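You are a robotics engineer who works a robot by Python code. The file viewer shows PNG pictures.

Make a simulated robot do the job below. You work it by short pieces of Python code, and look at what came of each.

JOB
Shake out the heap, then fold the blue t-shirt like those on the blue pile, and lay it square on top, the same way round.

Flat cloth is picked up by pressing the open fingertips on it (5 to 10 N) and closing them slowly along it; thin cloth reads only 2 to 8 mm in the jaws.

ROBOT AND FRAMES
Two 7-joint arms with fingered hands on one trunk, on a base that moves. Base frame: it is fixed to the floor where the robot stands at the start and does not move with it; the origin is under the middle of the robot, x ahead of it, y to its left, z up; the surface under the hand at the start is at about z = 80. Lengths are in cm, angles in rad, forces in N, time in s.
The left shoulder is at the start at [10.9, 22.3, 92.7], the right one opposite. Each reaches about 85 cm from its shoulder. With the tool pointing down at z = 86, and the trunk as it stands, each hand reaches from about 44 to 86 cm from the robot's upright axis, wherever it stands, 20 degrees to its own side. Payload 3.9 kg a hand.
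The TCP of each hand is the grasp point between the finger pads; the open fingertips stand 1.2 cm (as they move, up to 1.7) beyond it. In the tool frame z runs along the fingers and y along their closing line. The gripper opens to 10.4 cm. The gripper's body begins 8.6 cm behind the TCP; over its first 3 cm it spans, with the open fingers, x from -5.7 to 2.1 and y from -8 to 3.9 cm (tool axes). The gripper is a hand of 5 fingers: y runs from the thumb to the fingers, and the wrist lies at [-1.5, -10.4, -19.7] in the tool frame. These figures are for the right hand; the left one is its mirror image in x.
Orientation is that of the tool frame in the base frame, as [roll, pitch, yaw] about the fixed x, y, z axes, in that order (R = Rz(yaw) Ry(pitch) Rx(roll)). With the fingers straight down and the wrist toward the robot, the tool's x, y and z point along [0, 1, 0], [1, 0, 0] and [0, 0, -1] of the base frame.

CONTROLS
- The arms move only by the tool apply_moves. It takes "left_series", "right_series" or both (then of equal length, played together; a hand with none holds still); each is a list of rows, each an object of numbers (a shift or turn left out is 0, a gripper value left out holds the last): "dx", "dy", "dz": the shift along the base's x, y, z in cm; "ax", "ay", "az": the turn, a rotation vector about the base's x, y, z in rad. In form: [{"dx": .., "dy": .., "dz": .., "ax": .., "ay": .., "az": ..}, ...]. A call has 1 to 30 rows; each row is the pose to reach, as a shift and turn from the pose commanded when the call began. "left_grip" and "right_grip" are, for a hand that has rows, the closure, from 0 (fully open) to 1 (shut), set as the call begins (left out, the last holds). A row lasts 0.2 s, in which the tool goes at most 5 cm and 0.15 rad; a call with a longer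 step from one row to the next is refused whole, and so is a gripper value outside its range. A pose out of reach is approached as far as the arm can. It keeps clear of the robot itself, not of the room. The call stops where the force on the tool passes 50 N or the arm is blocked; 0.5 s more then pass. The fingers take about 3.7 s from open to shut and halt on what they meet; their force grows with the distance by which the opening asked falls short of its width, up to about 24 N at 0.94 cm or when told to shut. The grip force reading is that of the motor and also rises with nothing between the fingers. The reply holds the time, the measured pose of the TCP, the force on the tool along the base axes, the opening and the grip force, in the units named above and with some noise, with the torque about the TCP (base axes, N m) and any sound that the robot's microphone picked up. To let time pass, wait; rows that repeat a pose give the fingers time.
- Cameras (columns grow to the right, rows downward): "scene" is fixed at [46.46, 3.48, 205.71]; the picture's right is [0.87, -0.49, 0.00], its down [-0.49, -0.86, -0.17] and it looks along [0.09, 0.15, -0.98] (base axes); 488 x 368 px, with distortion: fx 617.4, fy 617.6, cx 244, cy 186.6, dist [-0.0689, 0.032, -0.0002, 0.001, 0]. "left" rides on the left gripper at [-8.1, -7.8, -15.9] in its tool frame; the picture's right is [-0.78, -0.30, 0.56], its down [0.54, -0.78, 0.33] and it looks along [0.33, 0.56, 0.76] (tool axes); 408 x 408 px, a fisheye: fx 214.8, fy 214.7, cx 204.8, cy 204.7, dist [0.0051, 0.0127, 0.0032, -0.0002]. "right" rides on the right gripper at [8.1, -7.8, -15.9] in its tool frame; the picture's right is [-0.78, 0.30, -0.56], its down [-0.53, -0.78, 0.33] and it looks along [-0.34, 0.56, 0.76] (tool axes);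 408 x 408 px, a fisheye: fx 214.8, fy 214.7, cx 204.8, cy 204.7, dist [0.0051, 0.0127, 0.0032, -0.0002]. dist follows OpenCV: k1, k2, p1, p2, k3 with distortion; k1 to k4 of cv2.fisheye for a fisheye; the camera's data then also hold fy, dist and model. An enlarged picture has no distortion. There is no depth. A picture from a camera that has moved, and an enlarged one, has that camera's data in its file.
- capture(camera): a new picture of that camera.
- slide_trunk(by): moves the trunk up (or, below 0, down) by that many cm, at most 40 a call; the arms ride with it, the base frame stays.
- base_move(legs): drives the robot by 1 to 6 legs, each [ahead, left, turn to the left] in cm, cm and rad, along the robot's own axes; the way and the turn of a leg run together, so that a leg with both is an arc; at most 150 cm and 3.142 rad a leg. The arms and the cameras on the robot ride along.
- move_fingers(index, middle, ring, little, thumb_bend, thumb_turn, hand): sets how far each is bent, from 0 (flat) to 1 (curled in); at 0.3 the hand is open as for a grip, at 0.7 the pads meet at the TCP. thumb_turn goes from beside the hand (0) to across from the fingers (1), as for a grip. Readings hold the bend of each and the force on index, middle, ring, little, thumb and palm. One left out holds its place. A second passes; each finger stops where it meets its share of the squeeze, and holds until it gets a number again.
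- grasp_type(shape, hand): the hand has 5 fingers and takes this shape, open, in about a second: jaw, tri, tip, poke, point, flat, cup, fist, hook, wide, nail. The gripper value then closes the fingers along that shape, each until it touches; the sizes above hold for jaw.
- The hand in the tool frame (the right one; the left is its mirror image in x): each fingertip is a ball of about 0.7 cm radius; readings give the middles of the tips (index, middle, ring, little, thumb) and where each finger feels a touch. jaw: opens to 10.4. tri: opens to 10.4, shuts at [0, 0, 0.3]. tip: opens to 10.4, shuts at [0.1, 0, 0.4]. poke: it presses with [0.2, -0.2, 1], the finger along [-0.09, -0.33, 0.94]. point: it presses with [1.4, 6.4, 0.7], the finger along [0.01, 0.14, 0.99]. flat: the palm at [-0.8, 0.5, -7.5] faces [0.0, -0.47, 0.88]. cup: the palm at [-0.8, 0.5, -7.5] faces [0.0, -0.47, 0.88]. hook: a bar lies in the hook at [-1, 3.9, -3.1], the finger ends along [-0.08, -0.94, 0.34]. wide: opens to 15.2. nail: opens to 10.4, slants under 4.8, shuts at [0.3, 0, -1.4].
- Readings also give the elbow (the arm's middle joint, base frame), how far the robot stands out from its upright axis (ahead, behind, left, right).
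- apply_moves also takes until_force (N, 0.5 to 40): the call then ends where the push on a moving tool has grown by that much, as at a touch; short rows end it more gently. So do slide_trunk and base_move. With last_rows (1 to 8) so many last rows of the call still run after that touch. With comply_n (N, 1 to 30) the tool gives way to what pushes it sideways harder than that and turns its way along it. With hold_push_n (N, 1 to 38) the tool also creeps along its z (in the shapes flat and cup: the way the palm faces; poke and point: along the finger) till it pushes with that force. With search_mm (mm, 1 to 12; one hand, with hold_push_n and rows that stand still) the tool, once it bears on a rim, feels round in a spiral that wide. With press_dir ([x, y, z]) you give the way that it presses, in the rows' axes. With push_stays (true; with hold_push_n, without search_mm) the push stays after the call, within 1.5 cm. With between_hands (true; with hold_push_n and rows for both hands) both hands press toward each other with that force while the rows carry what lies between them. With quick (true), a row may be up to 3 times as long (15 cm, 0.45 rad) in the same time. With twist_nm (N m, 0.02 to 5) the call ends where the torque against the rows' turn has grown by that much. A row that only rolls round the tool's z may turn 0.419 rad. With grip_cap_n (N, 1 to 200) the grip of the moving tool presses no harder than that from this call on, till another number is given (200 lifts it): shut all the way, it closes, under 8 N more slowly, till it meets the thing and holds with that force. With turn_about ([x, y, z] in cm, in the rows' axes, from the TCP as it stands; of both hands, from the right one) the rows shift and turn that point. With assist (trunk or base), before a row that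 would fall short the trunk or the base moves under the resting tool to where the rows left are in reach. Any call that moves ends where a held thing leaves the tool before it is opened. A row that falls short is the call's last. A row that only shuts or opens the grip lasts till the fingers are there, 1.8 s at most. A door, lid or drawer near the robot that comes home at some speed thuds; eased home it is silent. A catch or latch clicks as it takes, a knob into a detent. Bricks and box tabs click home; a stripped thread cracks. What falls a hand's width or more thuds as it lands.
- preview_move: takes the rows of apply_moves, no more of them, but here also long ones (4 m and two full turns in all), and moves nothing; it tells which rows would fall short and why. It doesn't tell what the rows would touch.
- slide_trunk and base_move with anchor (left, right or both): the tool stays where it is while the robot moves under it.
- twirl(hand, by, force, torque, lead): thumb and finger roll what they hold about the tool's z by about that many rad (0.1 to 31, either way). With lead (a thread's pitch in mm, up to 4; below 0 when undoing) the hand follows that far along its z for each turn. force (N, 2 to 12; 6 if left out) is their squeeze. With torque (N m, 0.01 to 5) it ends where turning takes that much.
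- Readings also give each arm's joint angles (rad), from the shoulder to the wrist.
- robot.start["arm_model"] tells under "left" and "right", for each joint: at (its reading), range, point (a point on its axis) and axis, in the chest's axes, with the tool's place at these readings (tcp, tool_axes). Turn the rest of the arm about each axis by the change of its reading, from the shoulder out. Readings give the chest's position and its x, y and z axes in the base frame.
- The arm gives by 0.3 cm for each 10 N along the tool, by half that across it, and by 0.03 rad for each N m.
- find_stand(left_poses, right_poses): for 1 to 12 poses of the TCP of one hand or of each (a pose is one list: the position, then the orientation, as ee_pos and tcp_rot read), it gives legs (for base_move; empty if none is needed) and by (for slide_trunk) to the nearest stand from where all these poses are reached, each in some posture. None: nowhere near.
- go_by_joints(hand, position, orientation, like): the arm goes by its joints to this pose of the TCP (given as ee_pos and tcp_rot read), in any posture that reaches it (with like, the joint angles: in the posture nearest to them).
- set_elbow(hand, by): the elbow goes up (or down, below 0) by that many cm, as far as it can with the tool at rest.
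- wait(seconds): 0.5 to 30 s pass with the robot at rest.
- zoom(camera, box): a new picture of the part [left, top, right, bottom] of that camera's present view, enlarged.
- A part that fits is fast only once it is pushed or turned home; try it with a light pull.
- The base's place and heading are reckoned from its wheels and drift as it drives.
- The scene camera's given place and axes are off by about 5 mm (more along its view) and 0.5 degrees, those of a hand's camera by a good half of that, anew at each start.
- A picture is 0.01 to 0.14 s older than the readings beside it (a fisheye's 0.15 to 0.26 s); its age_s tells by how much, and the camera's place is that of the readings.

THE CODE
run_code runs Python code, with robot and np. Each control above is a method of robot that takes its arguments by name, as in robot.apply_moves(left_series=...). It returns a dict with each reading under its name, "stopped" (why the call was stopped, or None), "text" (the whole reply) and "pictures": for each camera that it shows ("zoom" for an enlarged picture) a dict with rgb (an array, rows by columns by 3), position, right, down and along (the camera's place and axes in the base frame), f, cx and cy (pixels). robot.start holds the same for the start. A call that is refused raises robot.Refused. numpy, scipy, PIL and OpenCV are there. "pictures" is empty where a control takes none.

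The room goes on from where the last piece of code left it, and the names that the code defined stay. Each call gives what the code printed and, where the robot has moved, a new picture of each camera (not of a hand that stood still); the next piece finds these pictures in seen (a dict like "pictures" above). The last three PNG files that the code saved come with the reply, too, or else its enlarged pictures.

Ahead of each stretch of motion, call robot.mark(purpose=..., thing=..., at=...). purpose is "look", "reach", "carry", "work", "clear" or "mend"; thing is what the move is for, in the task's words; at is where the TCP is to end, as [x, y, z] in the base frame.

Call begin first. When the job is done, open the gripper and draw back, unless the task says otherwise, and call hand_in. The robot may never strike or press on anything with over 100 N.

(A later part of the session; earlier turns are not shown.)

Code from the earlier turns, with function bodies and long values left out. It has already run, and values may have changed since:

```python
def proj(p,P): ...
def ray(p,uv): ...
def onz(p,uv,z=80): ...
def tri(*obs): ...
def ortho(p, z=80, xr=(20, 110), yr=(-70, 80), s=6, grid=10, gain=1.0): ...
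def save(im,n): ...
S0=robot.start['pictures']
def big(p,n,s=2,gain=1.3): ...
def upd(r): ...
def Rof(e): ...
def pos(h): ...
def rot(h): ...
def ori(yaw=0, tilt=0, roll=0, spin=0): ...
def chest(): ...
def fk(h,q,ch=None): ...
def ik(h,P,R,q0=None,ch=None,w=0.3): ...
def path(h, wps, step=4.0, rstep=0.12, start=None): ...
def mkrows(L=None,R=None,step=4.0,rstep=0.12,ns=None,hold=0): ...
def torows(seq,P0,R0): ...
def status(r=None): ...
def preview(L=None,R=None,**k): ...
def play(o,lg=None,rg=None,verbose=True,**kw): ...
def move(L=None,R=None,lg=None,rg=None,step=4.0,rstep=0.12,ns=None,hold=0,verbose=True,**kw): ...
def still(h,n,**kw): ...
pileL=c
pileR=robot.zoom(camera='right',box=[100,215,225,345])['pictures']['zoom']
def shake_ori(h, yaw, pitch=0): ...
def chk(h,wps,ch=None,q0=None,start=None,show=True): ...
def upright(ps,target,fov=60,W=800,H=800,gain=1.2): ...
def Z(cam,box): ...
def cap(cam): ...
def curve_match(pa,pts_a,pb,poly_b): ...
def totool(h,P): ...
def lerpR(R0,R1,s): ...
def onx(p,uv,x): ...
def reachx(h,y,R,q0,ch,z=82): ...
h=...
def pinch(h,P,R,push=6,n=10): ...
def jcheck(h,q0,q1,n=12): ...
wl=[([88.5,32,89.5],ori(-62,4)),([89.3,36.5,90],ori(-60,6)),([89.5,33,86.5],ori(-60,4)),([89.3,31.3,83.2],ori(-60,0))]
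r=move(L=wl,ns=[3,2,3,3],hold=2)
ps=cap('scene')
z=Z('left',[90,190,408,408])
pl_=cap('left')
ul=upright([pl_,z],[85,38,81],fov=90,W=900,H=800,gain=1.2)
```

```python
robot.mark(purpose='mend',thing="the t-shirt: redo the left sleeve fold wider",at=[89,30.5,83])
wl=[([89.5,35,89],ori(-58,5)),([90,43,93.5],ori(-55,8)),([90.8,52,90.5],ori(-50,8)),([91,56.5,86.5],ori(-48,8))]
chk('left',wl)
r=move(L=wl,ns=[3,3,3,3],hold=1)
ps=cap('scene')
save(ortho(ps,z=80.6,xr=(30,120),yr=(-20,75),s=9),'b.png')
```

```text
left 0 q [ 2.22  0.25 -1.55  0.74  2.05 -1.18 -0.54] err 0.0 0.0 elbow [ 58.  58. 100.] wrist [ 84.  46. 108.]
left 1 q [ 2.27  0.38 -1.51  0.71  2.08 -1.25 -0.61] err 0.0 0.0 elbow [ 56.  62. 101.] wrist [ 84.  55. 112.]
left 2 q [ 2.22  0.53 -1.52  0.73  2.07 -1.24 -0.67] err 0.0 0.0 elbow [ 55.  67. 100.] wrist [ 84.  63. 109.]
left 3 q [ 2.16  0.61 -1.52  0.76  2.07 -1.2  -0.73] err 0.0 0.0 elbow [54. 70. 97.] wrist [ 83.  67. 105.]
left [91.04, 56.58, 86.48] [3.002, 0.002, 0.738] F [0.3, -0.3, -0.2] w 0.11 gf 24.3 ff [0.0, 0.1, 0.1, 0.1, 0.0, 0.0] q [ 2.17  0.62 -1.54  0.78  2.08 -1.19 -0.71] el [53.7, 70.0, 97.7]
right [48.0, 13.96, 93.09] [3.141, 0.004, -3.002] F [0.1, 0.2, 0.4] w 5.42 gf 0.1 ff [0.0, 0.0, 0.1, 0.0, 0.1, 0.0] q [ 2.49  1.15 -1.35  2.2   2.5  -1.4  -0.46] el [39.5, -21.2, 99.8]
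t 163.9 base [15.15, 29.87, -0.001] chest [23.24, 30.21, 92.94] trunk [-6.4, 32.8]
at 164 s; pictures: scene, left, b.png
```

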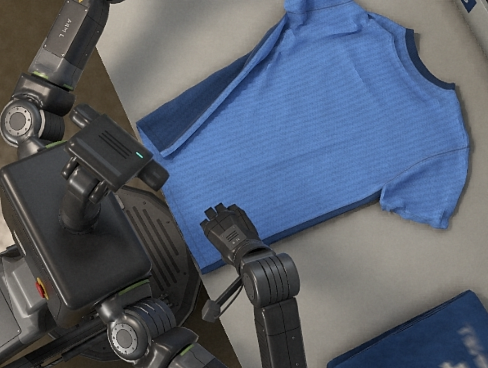

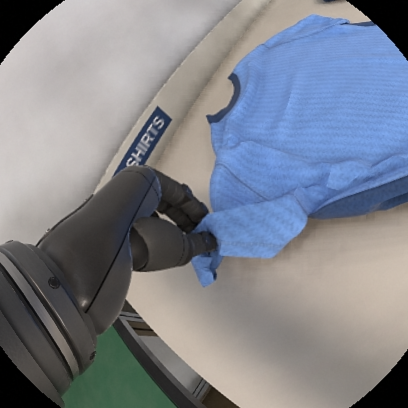

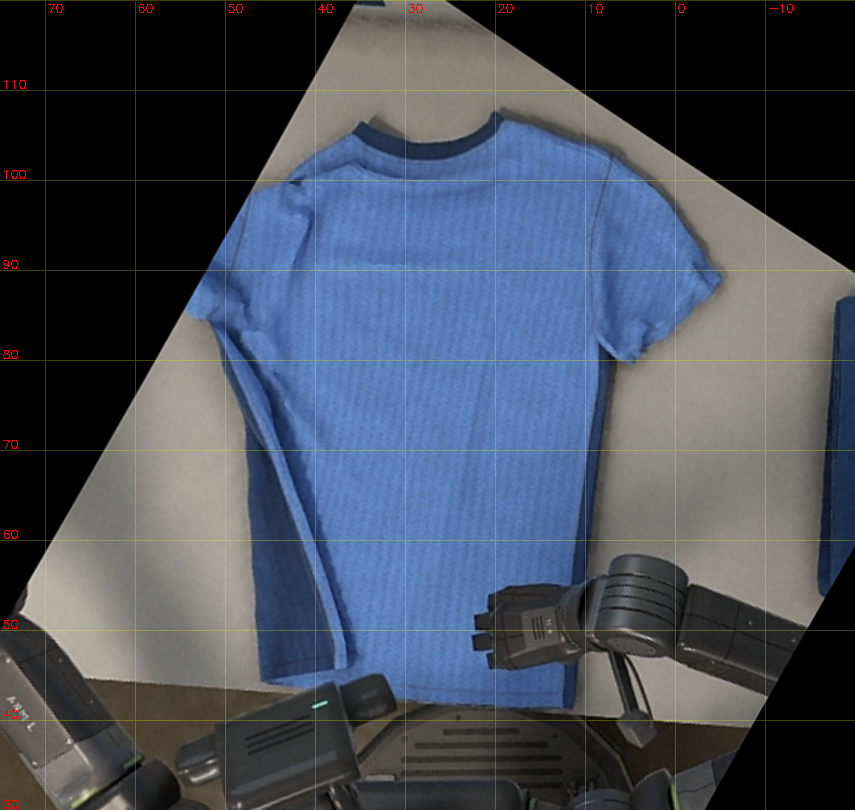

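```python
wl=[([91.3,60.2,84],ori(-46,10)),([91,56,87],ori(-48,8)),([90.3,44.5,93],ori(-55,8))]
chk('left',wl)
r=move(L=wl,ns=[3,3,5],hold=1)
ps=cap('scene')
save(ortho(ps,z=80.6,xr=(30,120),yr=(-20,75),s=9),'b.png')
z=Z('left',[130,130,370,370]);big(z,'a.png',gain=1.1)
```

```text
left 0 q [ 2.11  0.67 -1.52  0.75  2.11 -1.15 -0.8 ] err 0.0 0.0 elbow [53. 71. 96.] wrist [ 83.  71. 102.]
left 1 q [ 2.17  0.6  -1.54  0.76  2.09 -1.2  -0.72] err 0.0 0.0 elbow [54. 69. 98.] wrist [ 83.  67. 105.]
left 2 q [ 2.26  0.39 -1.53  0.68  2.1  -1.26 -0.65] err 0.0 0.0 elbow [ 56.  63. 101.] wrist [ 84.  56. 111.]
left [90.28, 44.4, 93.02] [3.004, -0.002, 0.611] F [0.1, -0.2, -0.3] w 0.11 gf 23.1 ff [0.1, 0.1, 0.0, 0.0, 0.1, 0.1] q [ 2.26  0.39 -1.53  0.71  2.09 -1.25 -0.63] el [55.9, 63.4, 101.5]
right [48.0, 13.92, 93.08] [3.141, 0.004, -3.002] F [0.1, 0.1, 0.2] w 5.42 gf 0.0 ff [0.0, 0.1, 0.0, 0.0, 0.0, 0.0] q [ 2.49  1.15 -1.35  2.2   2.5  -1.4  -0.46] el [39.4, -21.2, 99.9]
t 167.3 base [15.15, 29.87, -0.001] chest [23.19, 30.16, 93.07] trunk [-6.4, 32.8]
at 168 s; pictures: scene, left, b.png, a.png
```

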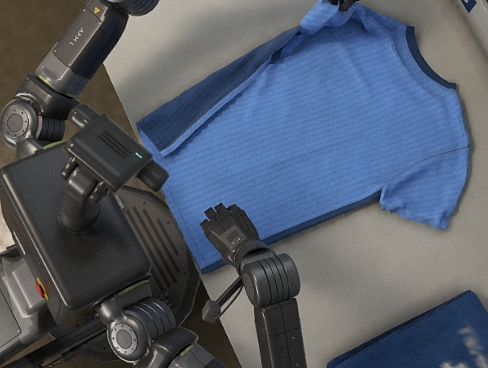

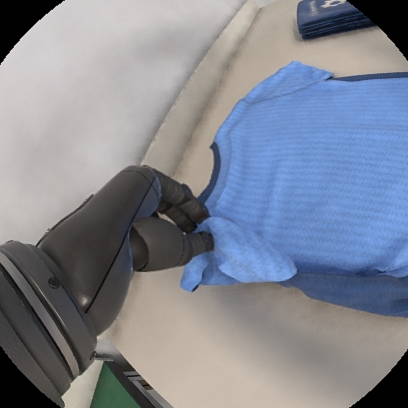

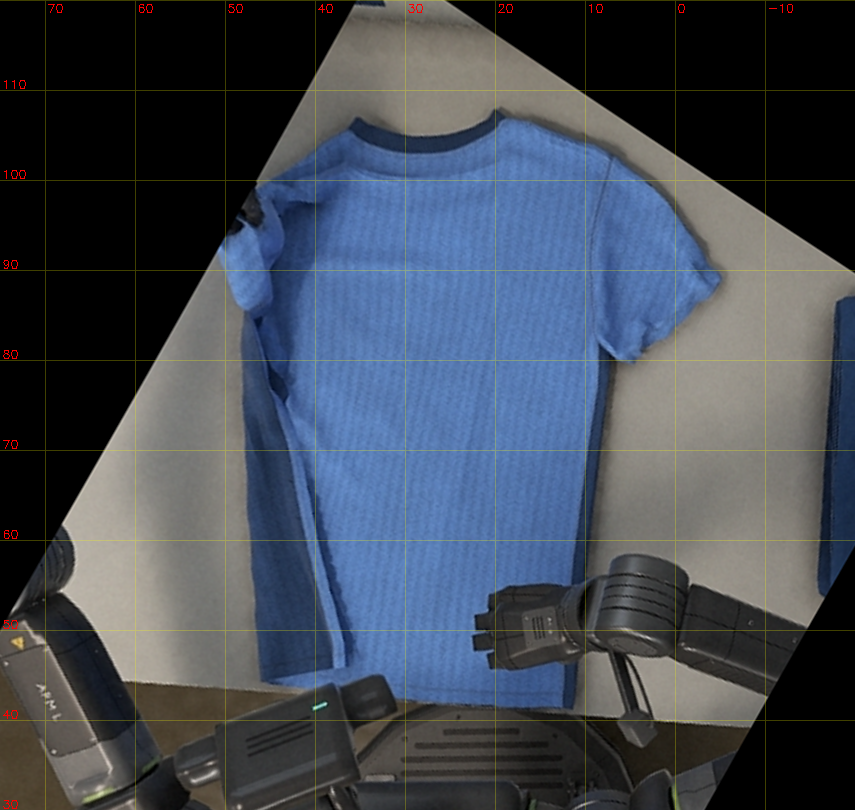

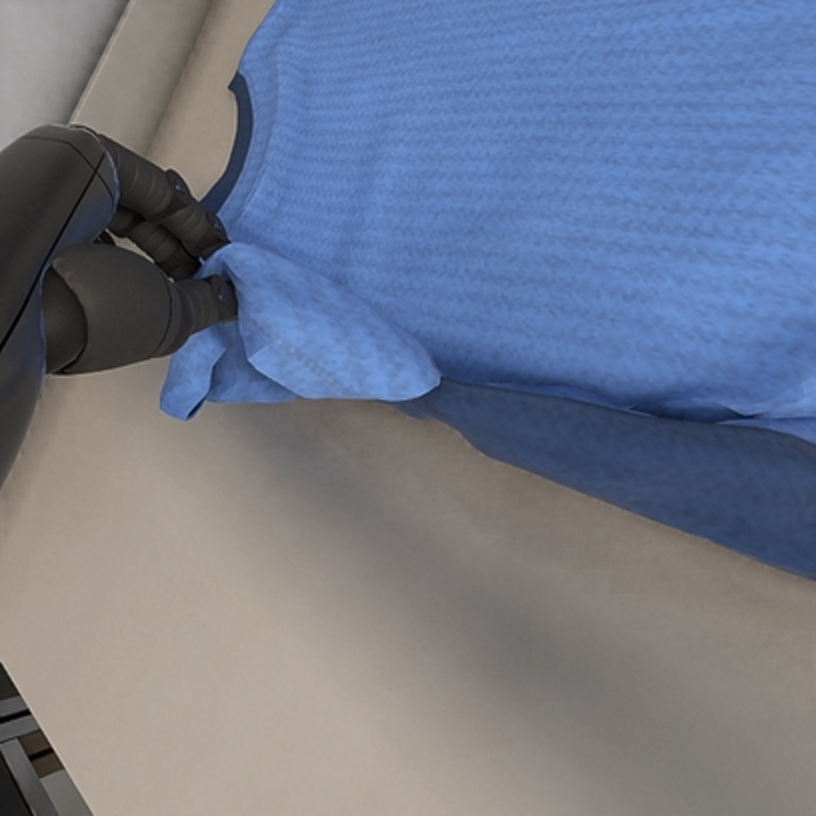

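```python
wl=[([89.8,36,87.3],ori(-60,4)),([89.5,31.5,83.6],ori(-64,0))]
chk('left',wl)
r=move(L=wl,ns=[4,3],hold=2)
def sview(n='b.png',xr=(30,120),yr=(-20,75),s=9,z=80.6,grid=10):
    ps=cap('scene'); save(ortho(ps,z=z,xr=xr,yr=yr,s=s,grid=grid),n); return ps
sview()
z=Z('left',[90,190,408,408])
pl_=cap('left');ul=upright([pl_,z],[85,38,81],fov=90,W=900,H=800,gain=1.2); save(ul['rgb'],'a.png')
```

```text
left 0 q [ 2.19  0.24 -1.56  0.69  2.07 -1.19 -0.62] err 0.0 0.0 elbow [58. 58. 99.] wrist [ 85.  47. 106.]
left 1 q [ 2.14  0.09 -1.58  0.55  2.06 -1.23 -0.69] err 0.0 0.0 elbow [59. 53. 98.] wrist [ 86.  42. 103.]
left [89.51, 31.51, 83.57] [3.136, 0.0, 0.454] F [-0.1, 0.0, 0.1] w 0.11 gf 24.0 ff [0.0, 0.0, 0.1, 0.0, 0.1, 0.0] q [ 2.16  0.11 -1.59  0.6   2.07 -1.21 -0.66] el [58.8, 54.2, 98.1]
right [47.98, 13.92, 93.09] [3.141, 0.005, -3.002] F [0.0, 0.2, 0.3] w 5.42 gf 0.0 ff [0.1, 0.0, 0.1, 0.1, 0.0, 0.0] q [ 2.5   1.15 -1.35  2.2   2.51 -1.4  -0.45] el [39.6, -21.1, 99.7]
t 169.5 base [15.15, 29.87, -0.001] chest [23.36, 30.13, 92.71] trunk [-6.4, 32.8]
at 170 s; pictures: scene, left, b.png, a.png
```

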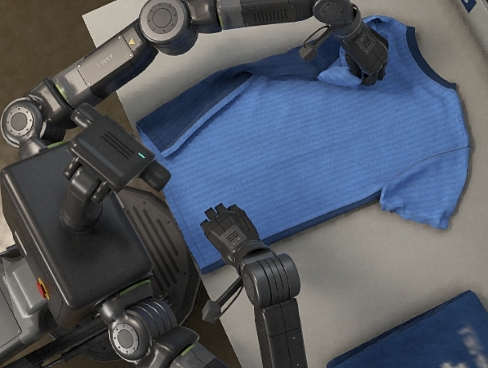

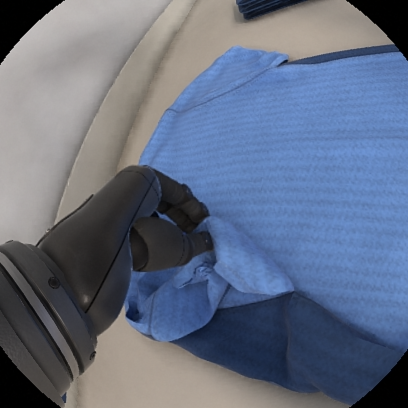

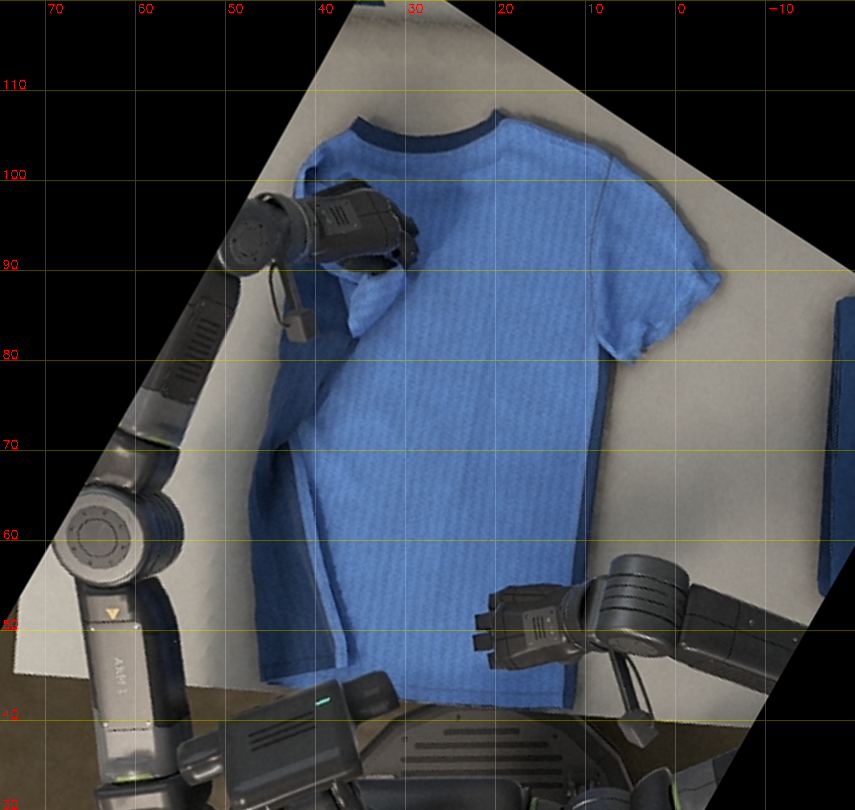

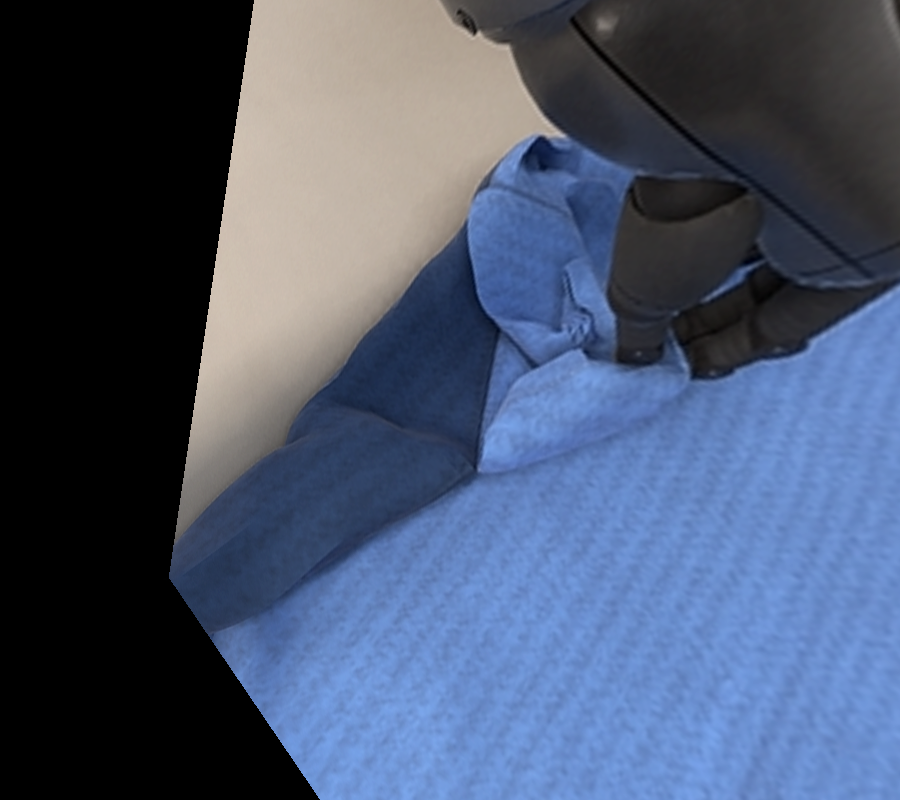

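```python
robot.mark(purpose='clear',thing="the t-shirt's left sleeve",at=[80,50,96])
r=move(L=[([89.3,30.5,83.3],ori(-66,0))],ns=[2],verbose=False)
r=move(L=[([89.3,30.5,83.4],None),([88.5,30,90],ori(-62,3)),([80,54,97],ori(-35,5))],lg=0.5,ns=[4,3,7])
sview()
b=Z('scene',[280,0,440,120]); big(b,'a.png',gain=1.2)
```

```text
left [79.96, 54.13, 97.01] [3.054, 0.002, 0.956] F [0.3, -0.1, 0.0] w 5.22 gf 0.0 ff [0.0, 0.0, 0.0, 0.1, 0.0, 0.1] q [ 2.54  0.84 -1.7   1.37  1.94 -1.22 -0.05] el [46.1, 75.7, 104.1]
right [47.98, 13.98, 93.1] [3.141, 0.004, -3.002] F [0.1, 0.3, 0.4] w 5.42 gf 0.0 ff [0.1, 0.0, 0.0, 0.0, 0.0, 0.1] q [ 2.5   1.15 -1.35  2.19  2.51 -1.4  -0.46] el [39.6, -21.1, 99.7]
t 175.6 base [15.15, 29.87, -0.001] chest [23.25, 30.22, 92.8] trunk [-6.4, 32.8]
at 176 s; pictures: scene, left, b.png, a.png
```

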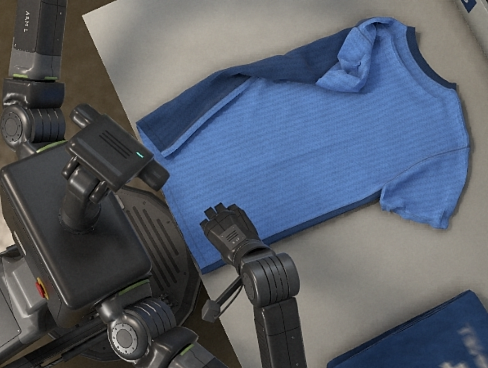

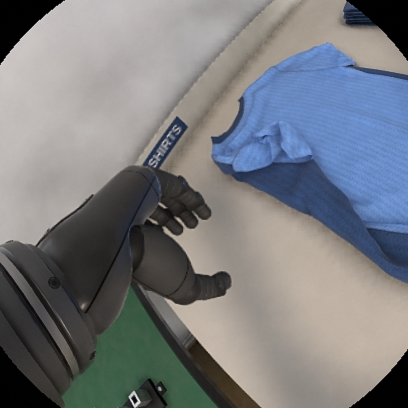

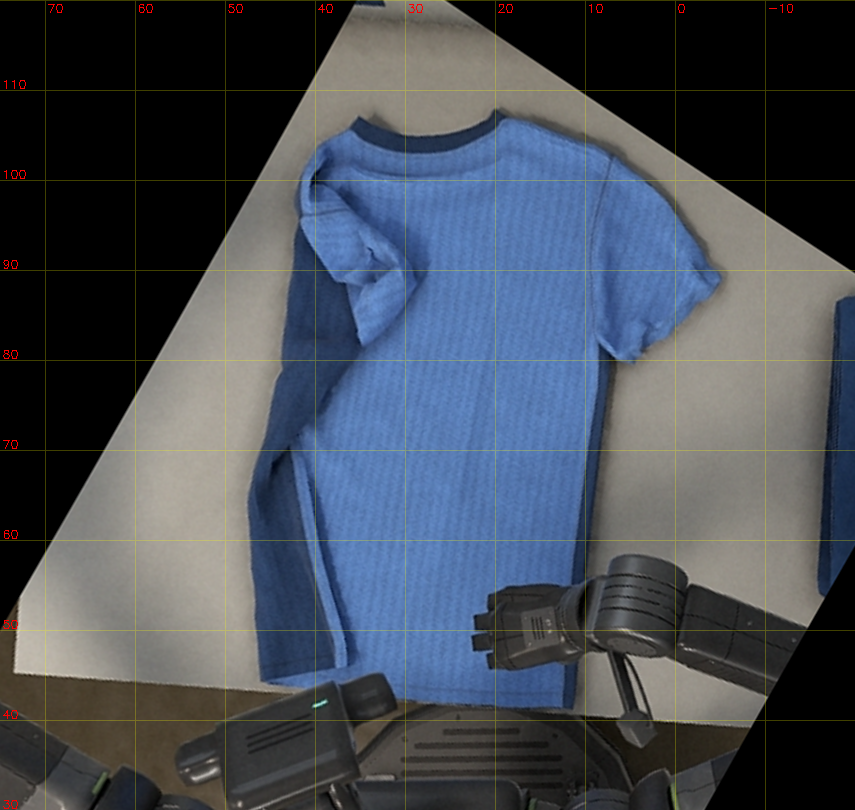

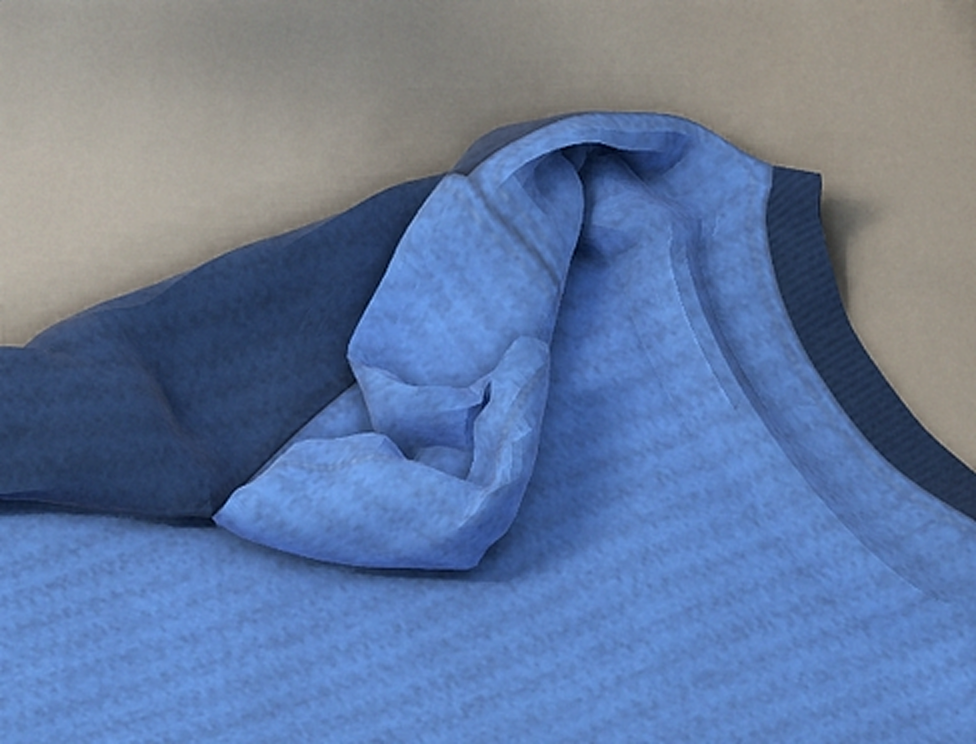

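```python
b=Z('scene',[370,130,488,240]); save(ortho(b,z=80.6,xr=(76,108),yr=(-10,22),s=24,grid=2,gain=1.2),'a.png')
b2=Z('scene',[300,0,430,110]); save(ortho(b2,z=82,xr=(78,110),yr=(20,52),s=24,grid=2,gain=1.2),'b.png')
zl_=Z('left',[200,105,325,190]); big(zl_,'c.png',gain=1.1)
c0,C0=chest()
for d in ([0,0],[4,-3],[6,-3]):
    print(d); ch=(c0+[d[0],d[1],0],C0)
    chk('right',[([80,0,92],ori(55,0)),([89.5,-1.8,81.3],ori(55,0)),([91.5,14,96],ori(55,10)),([93,29,83.5],ori(60,5))],ch=ch)
```

```text
[0, 0]
right 0 q [ 2.35  0.86 -1.57  1.13  2.07 -1.43 -0.62] err 0.0 0.0 elbow [ 48. -16. 100.] wrist [ 75.  -9. 112.]
right 1 q [ 2.11  0.57 -1.57  0.54  2.1  -1.38 -1.  ] err 0.0 0.0 elbow [55. -8. 96.] wrist [ 85. -11. 101.]
right 2 q [ 2.3   0.29 -1.51  0.41  2.14 -1.36 -0.78] err 0.0 0.0 elbow [ 57.   0. 103.] wrist [ 85.   2. 114.]
right 3 q [ 2.12 -0.08 -1.54  0.16  2.12 -1.23 -0.85] err 0.1 0.0 elbow [59. 13. 97.] wrist [ 88.  18. 102.]
[4, -3]
right 0 q [ 2.38  0.95 -1.58  1.39  2.05 -1.37 -0.45] err 0.0 0.0 elbow [ 50. -21. 100.] wrist [ 75.  -9. 112.]
right 1 q [ 2.14  0.77 -1.6   1.01  2.06 -1.25 -0.75] err 0.0 0.0 elbow [ 55. -16.  96.] wrist [ 85. -11. 101.]
right 2 q [ 2.32  0.48 -1.53  0.89  2.1  -1.22 -0.51] err 0.0 0.0 elbow [ 59.  -8. 102.] wrist [ 85.   2. 114.]
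right 3 q [ 2.15  0.15 -1.6   0.77  2.03 -1.05 -0.49] err 0.0 0.0 elbow [63.  2. 98.] wrist [ 88.  18. 102.]
[6, -3]
right 0 q [ 2.4   1.   -1.57  1.48  2.05 -1.37 -0.41] err 0.0 0.0 elbow [ 50. -22. 100.] wrist [ 75.  -9. 112.]
right 1 q [ 2.15  0.84 -1.61  1.14  2.05 -1.22 -0.7 ] err 0.0 0.0 elbow [ 56. -18.  96.] wrist [ 85. -11. 101.]
right 2 q [ 2.34  0.55 -1.53  1.04  2.08 -1.19 -0.43] err 0.0 0.0 elbow [ 60. -11. 102.] wrist [ 85.   2. 114.]
right 3 q [ 2.16  0.23 -1.62  0.94  2.   -1.   -0.39] err 0.0 0.0 elbow [64. -1. 98.] wrist [ 88.  18. 102.]
at 176 s; pictures: a.png, b.png, c.png
```

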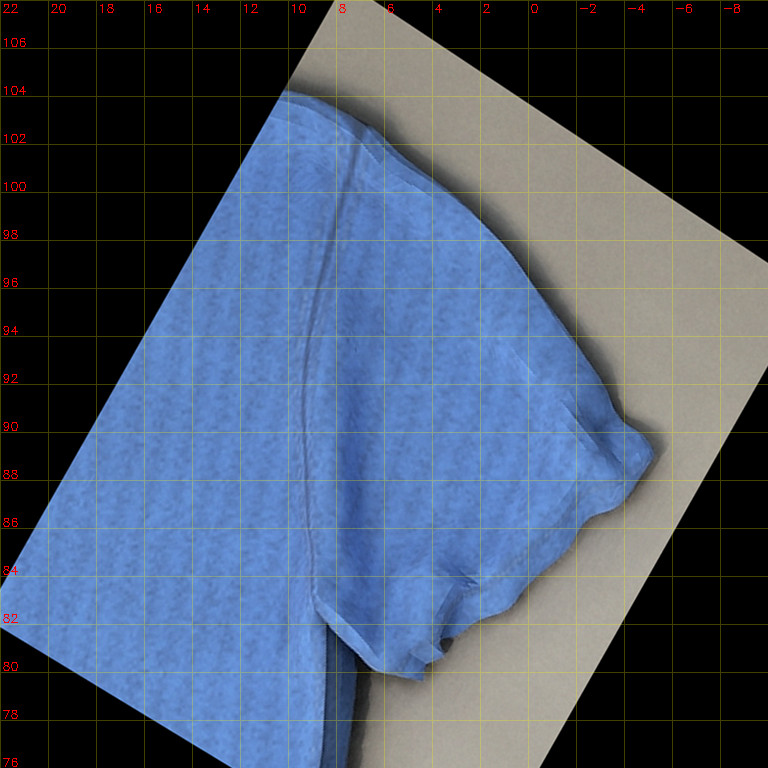

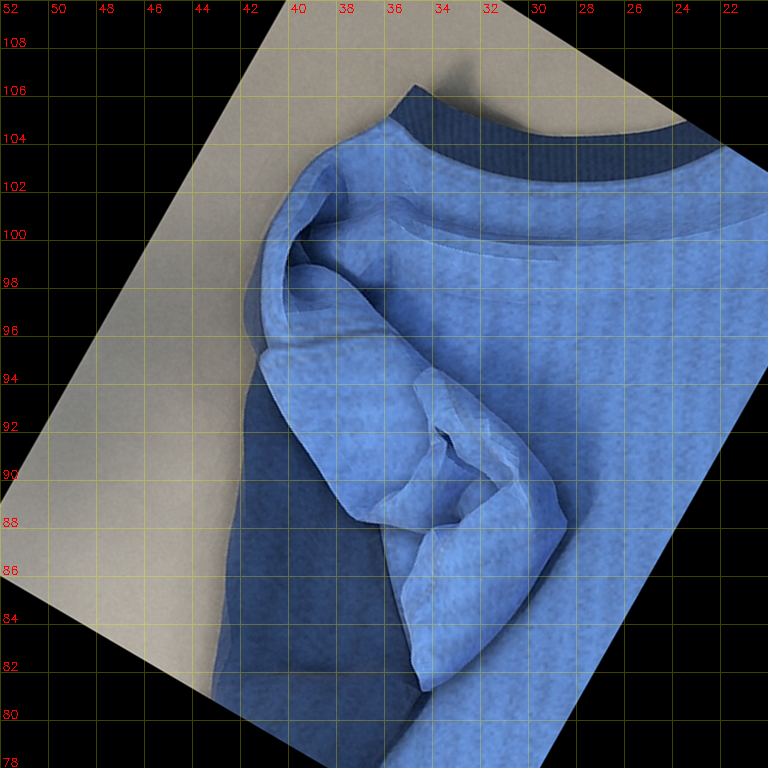

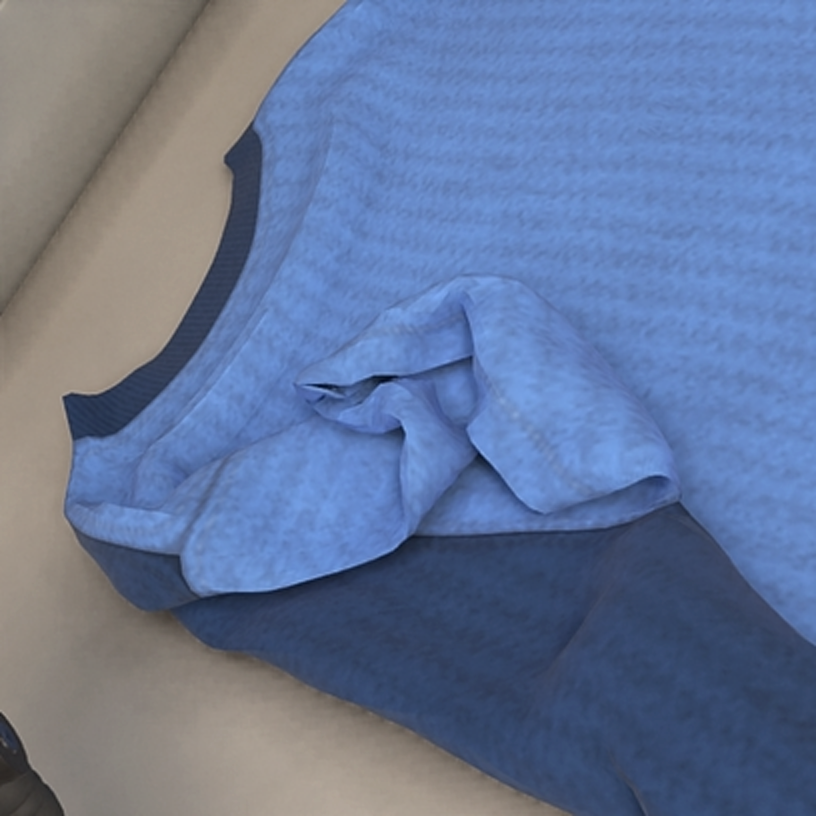

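```python
def oz(p,x,y,z): return proj(p,[x,y,z])
def opix(c,r,xr,yr,s): return xr[1]-r/s, yr[1]-c/s
for name,(c,rr),uv in (('tip',(430,368),(297,385)),('mid',(515,485),(466,293)),('shoulder seam',(261,358),(200,596)),('top edge',(358,520),(412,535)),('armpit',(424,690),(680,500)),('neckA',(415,86),(64,396)),('slit',(447,440),(385,379))):
    x,y=opix(c,rr,(78,110),(20,52),24)
    print(name,tri((b2,oz(b2,x,y,82)),(zl_,h(*uv) if callable(h) else (uv[0]/2-.25,uv[1]/2-.25))))
```

```text
tip (array([93.65, 33.45, 84.25]), [0.14, 0.14])
mid (array([88.83, 29.95, 84.66]), [0.02, 0.02])
shoulder seam (array([94.76, 40.89, 82.17]), [0.27, 0.27])
top edge (array([88.19, 37.01, 82.02]), [0.14, 0.14])
armpit (array([81.18, 34.36, 81.74]), [0.14, 0.14])
neckA (array([105.63,  34.26,  83.33]), [0.15, 0.15])
slit (array([90.72, 32.79, 84.  ]), [0.21, 0.21])
at 176 s; pictures: none, as the robot has not moved
```

```python
robot.mark(purpose='reach',thing="the t-shirt's two cuffs",at=[92.3,32.7,83.8])
r=upd(robot.base_move(legs=[[5,-3,0]])); status(r)
wl=[([91,36,93],ori(-50,3)),([92.3,32.7,88],ori(-54,0))]; wr=[([78,1,92],ori(65,0)),([89.3,-1.7,86],ori(55,0))]
chk('left',wl+[([92.3,32.7,83.7],None),([92.5,28,87],ori(-54,5)),([92,21.5,83.5],ori(-54,5))]);chk('right',wr)
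r=move(L=wl,R=wr,ns=[9,5],lg=0.62,rg=0.52)
z=Z('left',[130,150,290,310]); big(z,'a.png',gain=1.1)
z2=Z('right',[100,150,290,340]); save(ortho(z2,z=80.6,xr=(76,108),yr=(-12,20),s=24,grid=2,gain=1.2),'b.png')
```

```text
left [84.99, 51.16, 97.16] [3.054, 0.002, 0.956] F [0.2, -0.1, 0.0] w 5.22 gf 0.0 ff [0.0, 0.1, 0.1, 0.0, 0.0, 0.0] q [ 2.54  0.84 -1.7   1.37  1.94 -1.22 -0.05] el [51.2, 72.7, 104.2]
right [53.04, 11.02, 93.1] [3.14, 0.002, -3.0] F [-0.1, 0.6, 0.3] w 5.42 gf 0.0 ff [0.0, 0.0, 0.0, 0.0, 0.0, 0.0] q [ 2.49  1.15 -1.35  2.19  2.51 -1.4  -0.46] el [44.7, -24.1, 99.7]
t 177.2 base [20.33, 27.29, 0.007] chest [28.34, 27.25, 92.8] trunk [-6.3, 32.8]
left 0 q [ 2.36  0.42 -1.65  1.01  2.02 -1.17 -0.27] err 0.0 0.0 elbow [ 60.  61. 103.] wrist [ 85.  46. 112.]
left 1 q [ 2.27  0.3  -1.66  0.9   2.02 -1.16 -0.36] err 0.0 0.0 elbow [ 62.  57. 101.] wrist [ 87.  42. 108.]
left 2 q [ 2.21  0.34 -1.68  0.99  1.99 -1.07 -0.34] err 0.0 0.0 elbow [62. 58. 99.] wrist [ 87.  42. 103.]
left 3 q [ 2.24  0.27 -1.65  0.96  2.   -1.02 -0.28] err 0.0 0.0 elbow [ 63.  56. 101.] wrist [ 87.  39. 106.]
left 4 q [ 2.2   0.14 -1.69  0.94  1.95 -0.93 -0.19] err 0.0 0.0 elbow [63. 52. 99.] wrist [ 86.  32. 102.]
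right 0 q [ 2.37  0.98 -1.54  1.46  2.13 -1.43 -0.56] err 0.0 0.0 elbow [ 50. -21. 100.] wrist [ 75.  -9. 112.]
right 1 q [ 2.23  0.78 -1.59  1.02  2.06 -1.32 -0.7 ] err 0.0 0.0 elbow [ 56. -17.  98.] wrist [ 85. -11. 106.]
left [92.39, 32.69, 87.95] [3.142, 0.002, 0.628] F [0.2, -0.4, 0.0] w 3.9 gf 0.0 ff [0.0, 0.1, 0.0, 0.0, 0.0, 0.0] q [ 2.28  0.31 -1.66  0.93  2.02 -1.15 -0.34] el [61.8, 57.8, 101.6]
right [89.41, -1.69, 85.96] [-3.138, -0.005, 2.529] F [0.1, 0.3, 0.3] w 4.92 gf 0.0 ff [0.0, 0.0, 0.0, 0.0, 0.0, 0.0] q [ 2.22  0.78 -1.58  1.04  2.06 -1.33 -0.69] el [55.5, -16.7, 98.2]
t 181.2 base [20.32, 27.29, 0.007] chest [28.47, 27.15, 92.89] trunk [-6.3, 32.8]
at 181 s; pictures: scene, right, left, a.png, b.png
```

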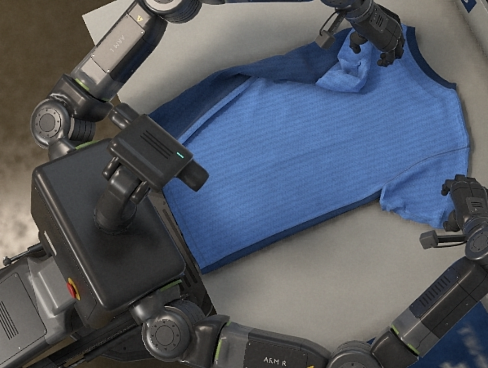

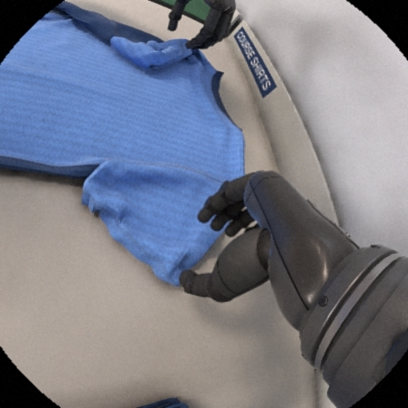

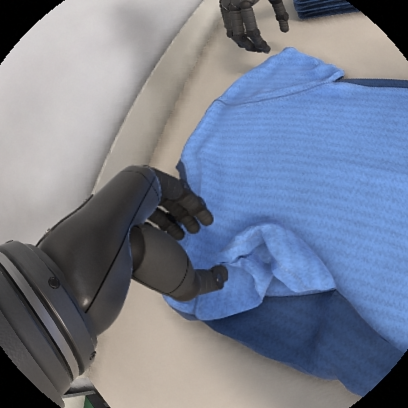

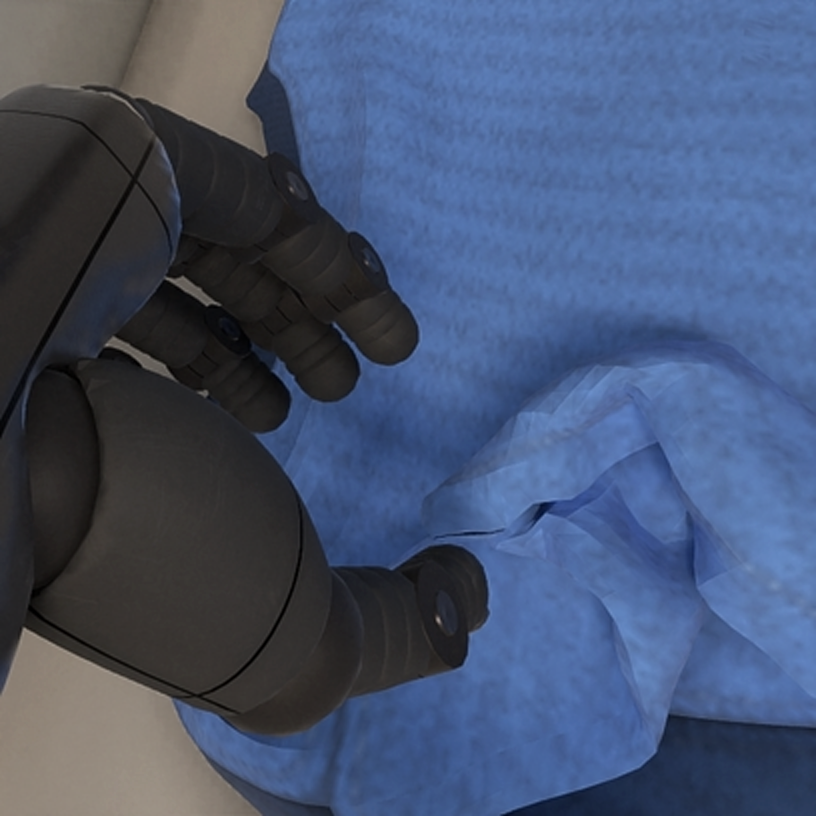

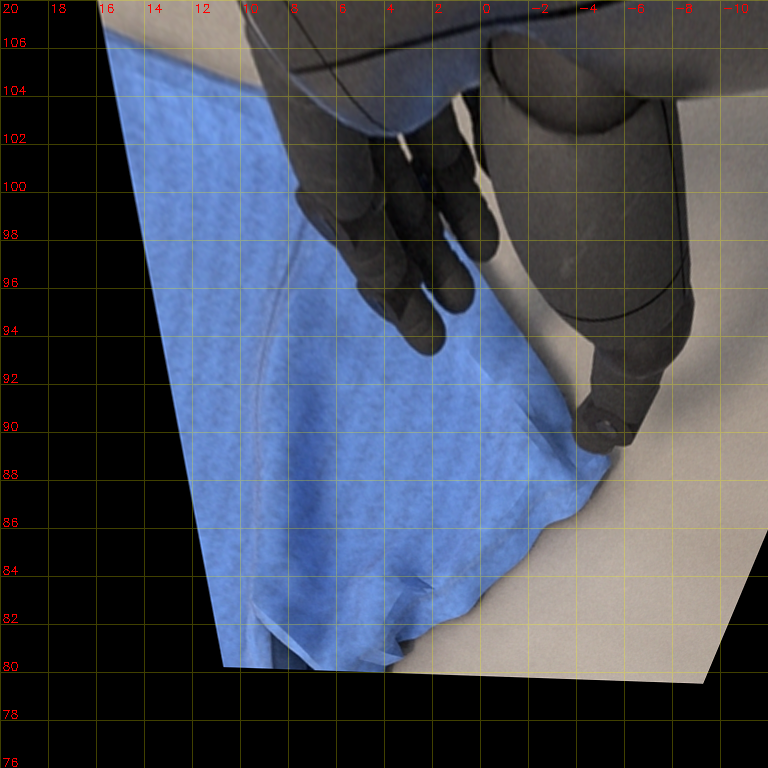

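```python
r=move(L=[([92.0,32.5,83.4],ori(-54,0))],ns=[4],verbose=False)
r=still('left',6,left_grip=1.0)
robot.mark(purpose='work',thing="the t-shirt: spread its left sleeve over the back",at=[93,23,83.5])
r=move(L=[([93,31.5,86],ori(-54,3)),([95,26.5,86.5],ori(-58,5)),([94.5,23.5,84.5],ori(-60,5))],ns=[2,4,3],hold=1)
sview()
z=Z('left',[90,190,408,408])
pl_=cap('left');ul=upright([pl_,z],[92,34,81],fov=80,W=900,H=800,gain=1.2); save(ul['rgb'],'a.png')
```

```text
left [92.03, 32.5, 83.35] [-3.142, 0.002, 0.63] F [0.2, -0.3, 0.2] w 0.0 gf 23.9 ff [0.0, 0.1, 0.0, 0.1, 0.0, 0.0] q [ 2.21  0.36 -1.67  1.04  1.96 -1.06 -0.3 ] el [62.1, 59.2, 99.4]
right [89.36, -1.69, 85.91] [-3.14, -0.005, 2.531] F [0.1, 0.3, 0.3] w 4.92 gf 0.1 ff [0.1, 0.1, 0.0, 0.0, 0.1, 0.0] q [ 2.22  0.78 -1.58  1.04  2.06 -1.32 -0.69] el [55.5, -16.8, 98.2]
t 185.8 base [20.33, 27.29, 0.007] chest [28.47, 27.15, 92.89] trunk [-6.3, 32.8]
left [94.48, 23.46, 84.5] [3.056, -0.003, 0.522] F [0.2, -0.2, -0.2] w 0.0 gf 24.3 ff [0.0, 0.0, 0.0, 0.0, 0.0, 0.0] q [ 2.17  0.09 -1.59  0.7   2.03 -1.07 -0.49] el [63.8, 50.5, 98.4]
right [89.36, -1.69, 85.92] [-3.14, -0.005, 2.531] F [0.1, 0.3, 0.3] w 4.92 gf 0.1 ff [0.0, 0.0, 0.1, 0.0, 0.0, 0.0] q [ 2.23  0.79 -1.58  1.04  2.05 -1.33 -0.69] el [55.5, -16.8, 98.1]
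t 188.2 base [20.33, 27.29, 0.007] chest [28.54, 27.1, 92.78] trunk [-6.3, 32.8]
at 189 s; pictures: scene, left, b.png, a.png
```

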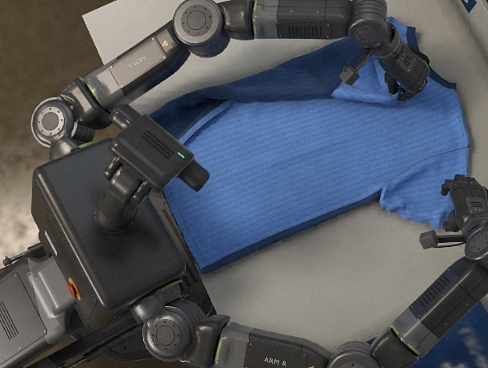

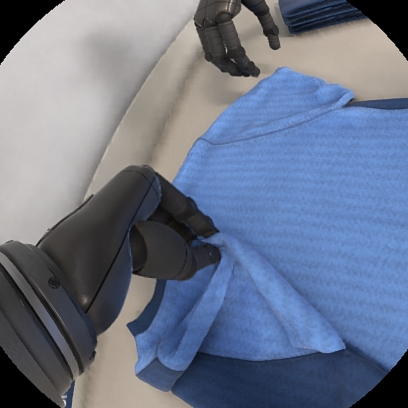

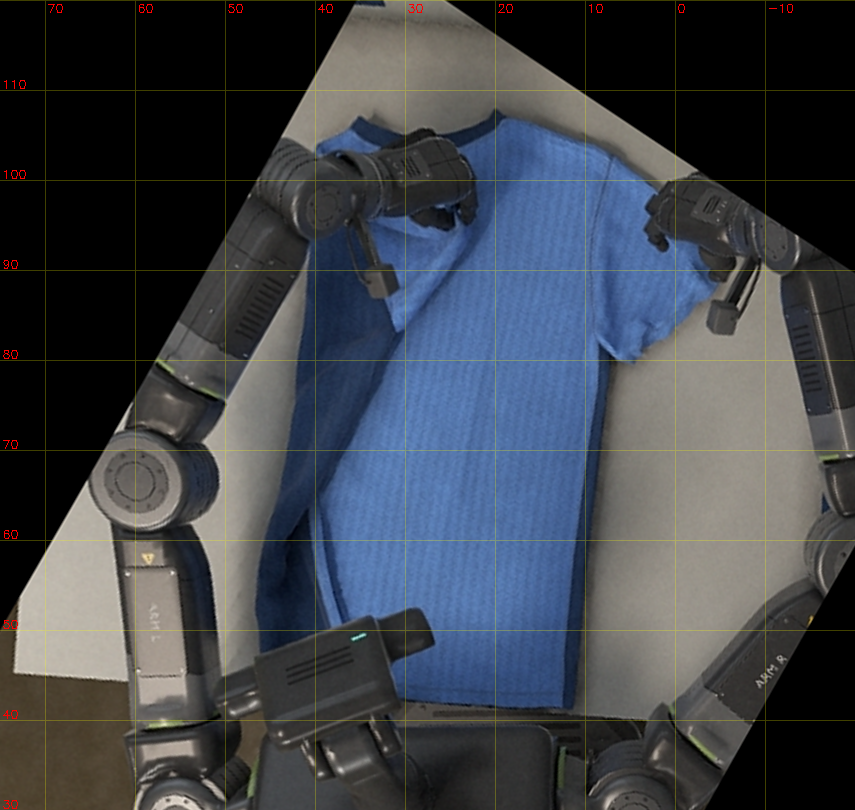

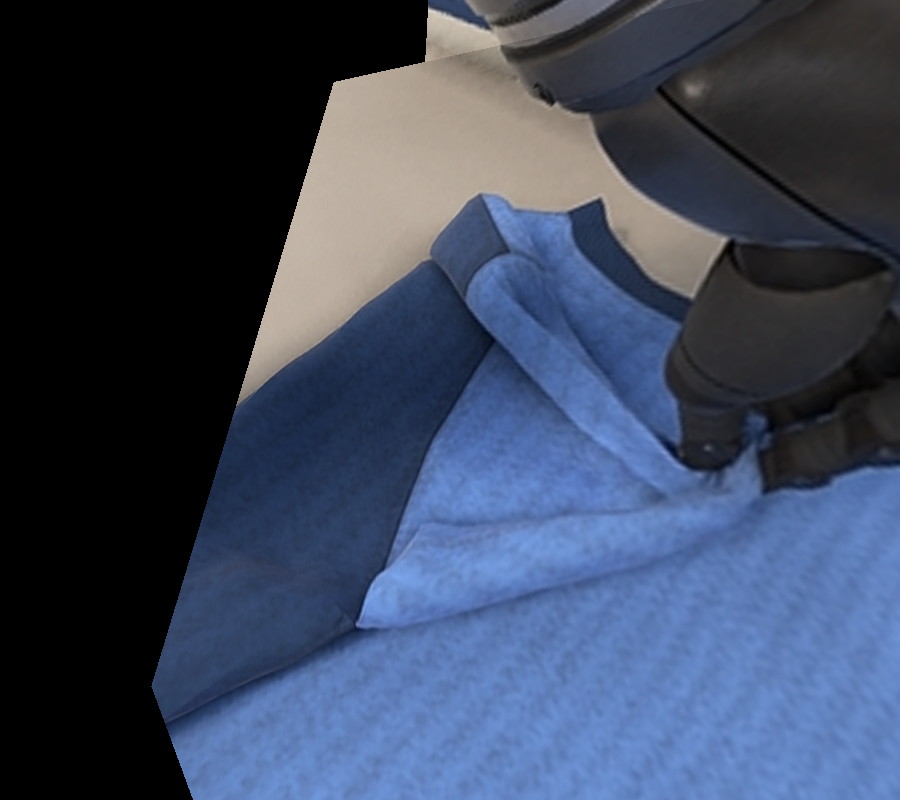

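```python
R0=S0['right']
for z in (83,84,85,86):
    save(ortho(pileR,z=z,xr=(42,94),yr=(-58,-8),s=16,grid=0,gain=1.5),'tmp.png')
def op(p,c,r,z,xr,yr,s):
    x,y=opix(c,r,xr,yr,s); return proj(p,[x,y,z])
A=dict(xr=(42,94),yr=(-58,-8),s=16)
farL=op(pileR,181,145,84,**A); nL=op(pileR,248,722,84,**A); nR=op(pileR,483,728,84,**A); shL=op(pileR,152,664,84,**A); shR=op(pileR,597,676,84,**A); farR=op(pileR,613,170,84,**A)
print('far left',tri((pileR,farL),(pileL,(159/2,580/2))),tri((pileR,farL),(R0,(194,199))))
print('far right',tri((pileR,farR),(pileL,(640/2,155/2))))
print('gear',tri((pileR,op(pileR,383,358,84,**A)),(pileL,(812/2,342/2))))
zz=z2=None
for zt in (84,84.5,85):
    print(zt,onz(pileR,[farL,farR,shR,nR,nL,shL],zt)[:,:2].tolist())
print('bottom',onz(pileL,[(170/2,642/2)],80.3))
```

```text
far left (array([ 84.82, -19.29,  84.2 ]), [0.04, 0.04]) (array([ 86.11, -19.71,  81.49]), [0.2, 0.2])
far right (array([ 82.52, -45.62,  85.32]), [0.32, 0.32])
gear (array([ 71.35, -31.66,  84.78]), [0.09, 0.09])
84 [[84.94, -19.32], [83.38, -46.32], [51.76, -45.32], [48.51, -38.2], [48.88, -23.51], [52.51, -17.51]]
84.5 [[84.73, -19.2], [83.17, -46.02], [51.77, -45.03], [48.54, -37.96], [48.91, -23.37], [52.51, -17.41]]
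85 [[84.51, -19.09], [82.97, -45.73], [51.77, -44.74], [48.57, -37.72], [48.94, -23.22], [52.51, -17.3]]
bottom [[ 84.92 -19.06  80.3 ]]
at 189 s; pictures: tmp.png
```

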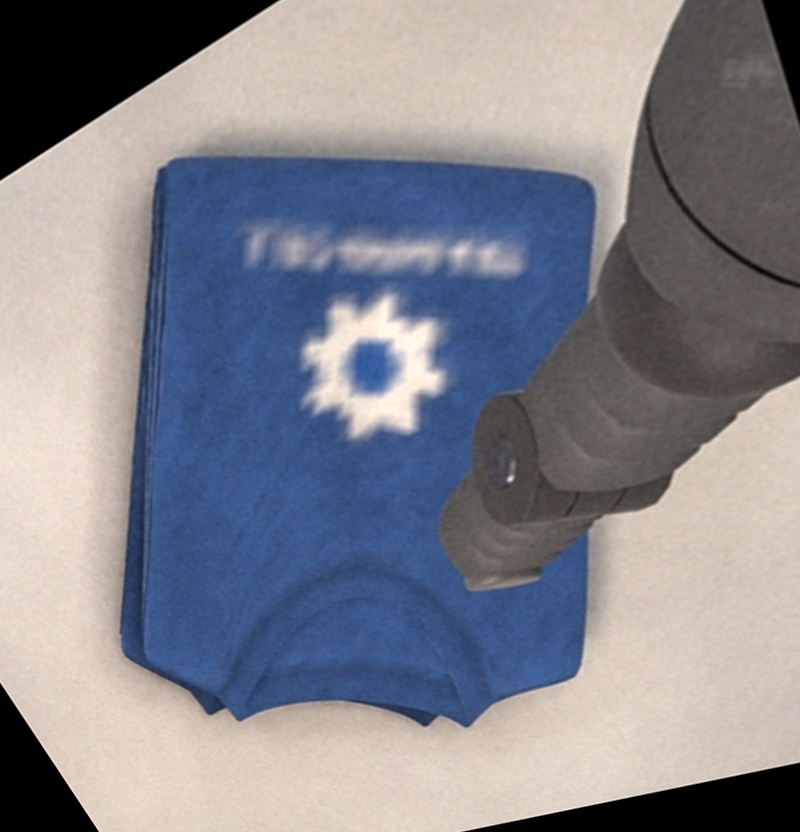

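```python
r=move(L=[([94,24.5,83],ori(-60,3))],ns=[2],verbose=False)
robot.mark(purpose='clear',thing="the t-shirt's left sleeve",at=[85,55,97])
r=move(L=[([94,24.5,83.1],None),([93.5,25,90],ori(-58,5)),([85,54,97],ori(-30,5))],lg=0.58,ns=[4,3,8])
robot.mark(purpose='reach',thing="the t-shirt's right cuff",at=[89.6,-2.2,81.3])
r=pinch('right',[89.6,-2.2,81.3],ori(55,0))
sview()
z=Z('right',[130,170,270,310]); big(z,'a.png',gain=1.2)
```

```text
left [84.93, 53.89, 96.95] [3.054, 0.0, 1.052] F [0.1, -0.4, -0.1] w 4.39 gf 0.1 ff [0.0, 0.0, 0.0, 0.0, 0.1, 0.0] q [ 2.57  0.89 -1.74  1.4   1.89 -1.22  0.02] el [49.9, 73.8, 104.1]
right [89.36, -1.6, 85.94] [-3.138, -0.005, 2.529] F [0.3, 0.5, 0.2] w 4.92 gf 0.0 ff [0.1, 0.0, 0.0, 0.0, 0.0, 0.0] q [ 2.23  0.78 -1.58  1.04  2.06 -1.33 -0.69] el [55.6, -16.7, 98.1]
t 195.1 base [20.33, 27.29, 0.007] chest [28.47, 27.24, 92.78] trunk [-6.3, 32.8]
touch [89.57, -2.21, 81.36] [0.0, 0.1, 0.0, 0.1, 0.0, 0.0] True
press [89.58, -2.2, 81.36] [0.3, -0.1, 4.5] [0.1, 0.0, 0.0, 0.0, 0.0, 0.1]
left [84.94, 53.89, 96.97] [3.054, 0.002, 1.052] F [0.1, -0.2, -0.2] w 4.39 gf 0.1 ff [0.1, 0.0, 0.0, 0.0, 0.0, 0.0] q [ 2.57  0.89 -1.74  1.4   1.89 -1.22  0.02] el [49.9, 73.8, 104.0]
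right [89.64, -2.26, 81.34] [-3.142, 0.005, 2.529] F [1.5, -1.1, 5.2] w 1.01 gf 24.6 ff [0.0, 0.0, 0.0, 0.1, 0.0, 0.0] q [ 2.13  0.82 -1.56  1.09  2.02 -1.25 -0.72] el [55.3, -17.7, 95.7]
t 203.4 base [20.33, 27.29, 0.007] chest [28.43, 27.24, 92.78] trunk [-6.3, 32.8]
[[0.78, 1.43, 0.45], [-0.91, 1.61, 0.21], [-2.6, 1.22, -0.04], [-4.24, 1.32, -1.27], [0.01, 0.21, -0.09]]
at 203 s; pictures: scene, right, left, b.png, a.png
```

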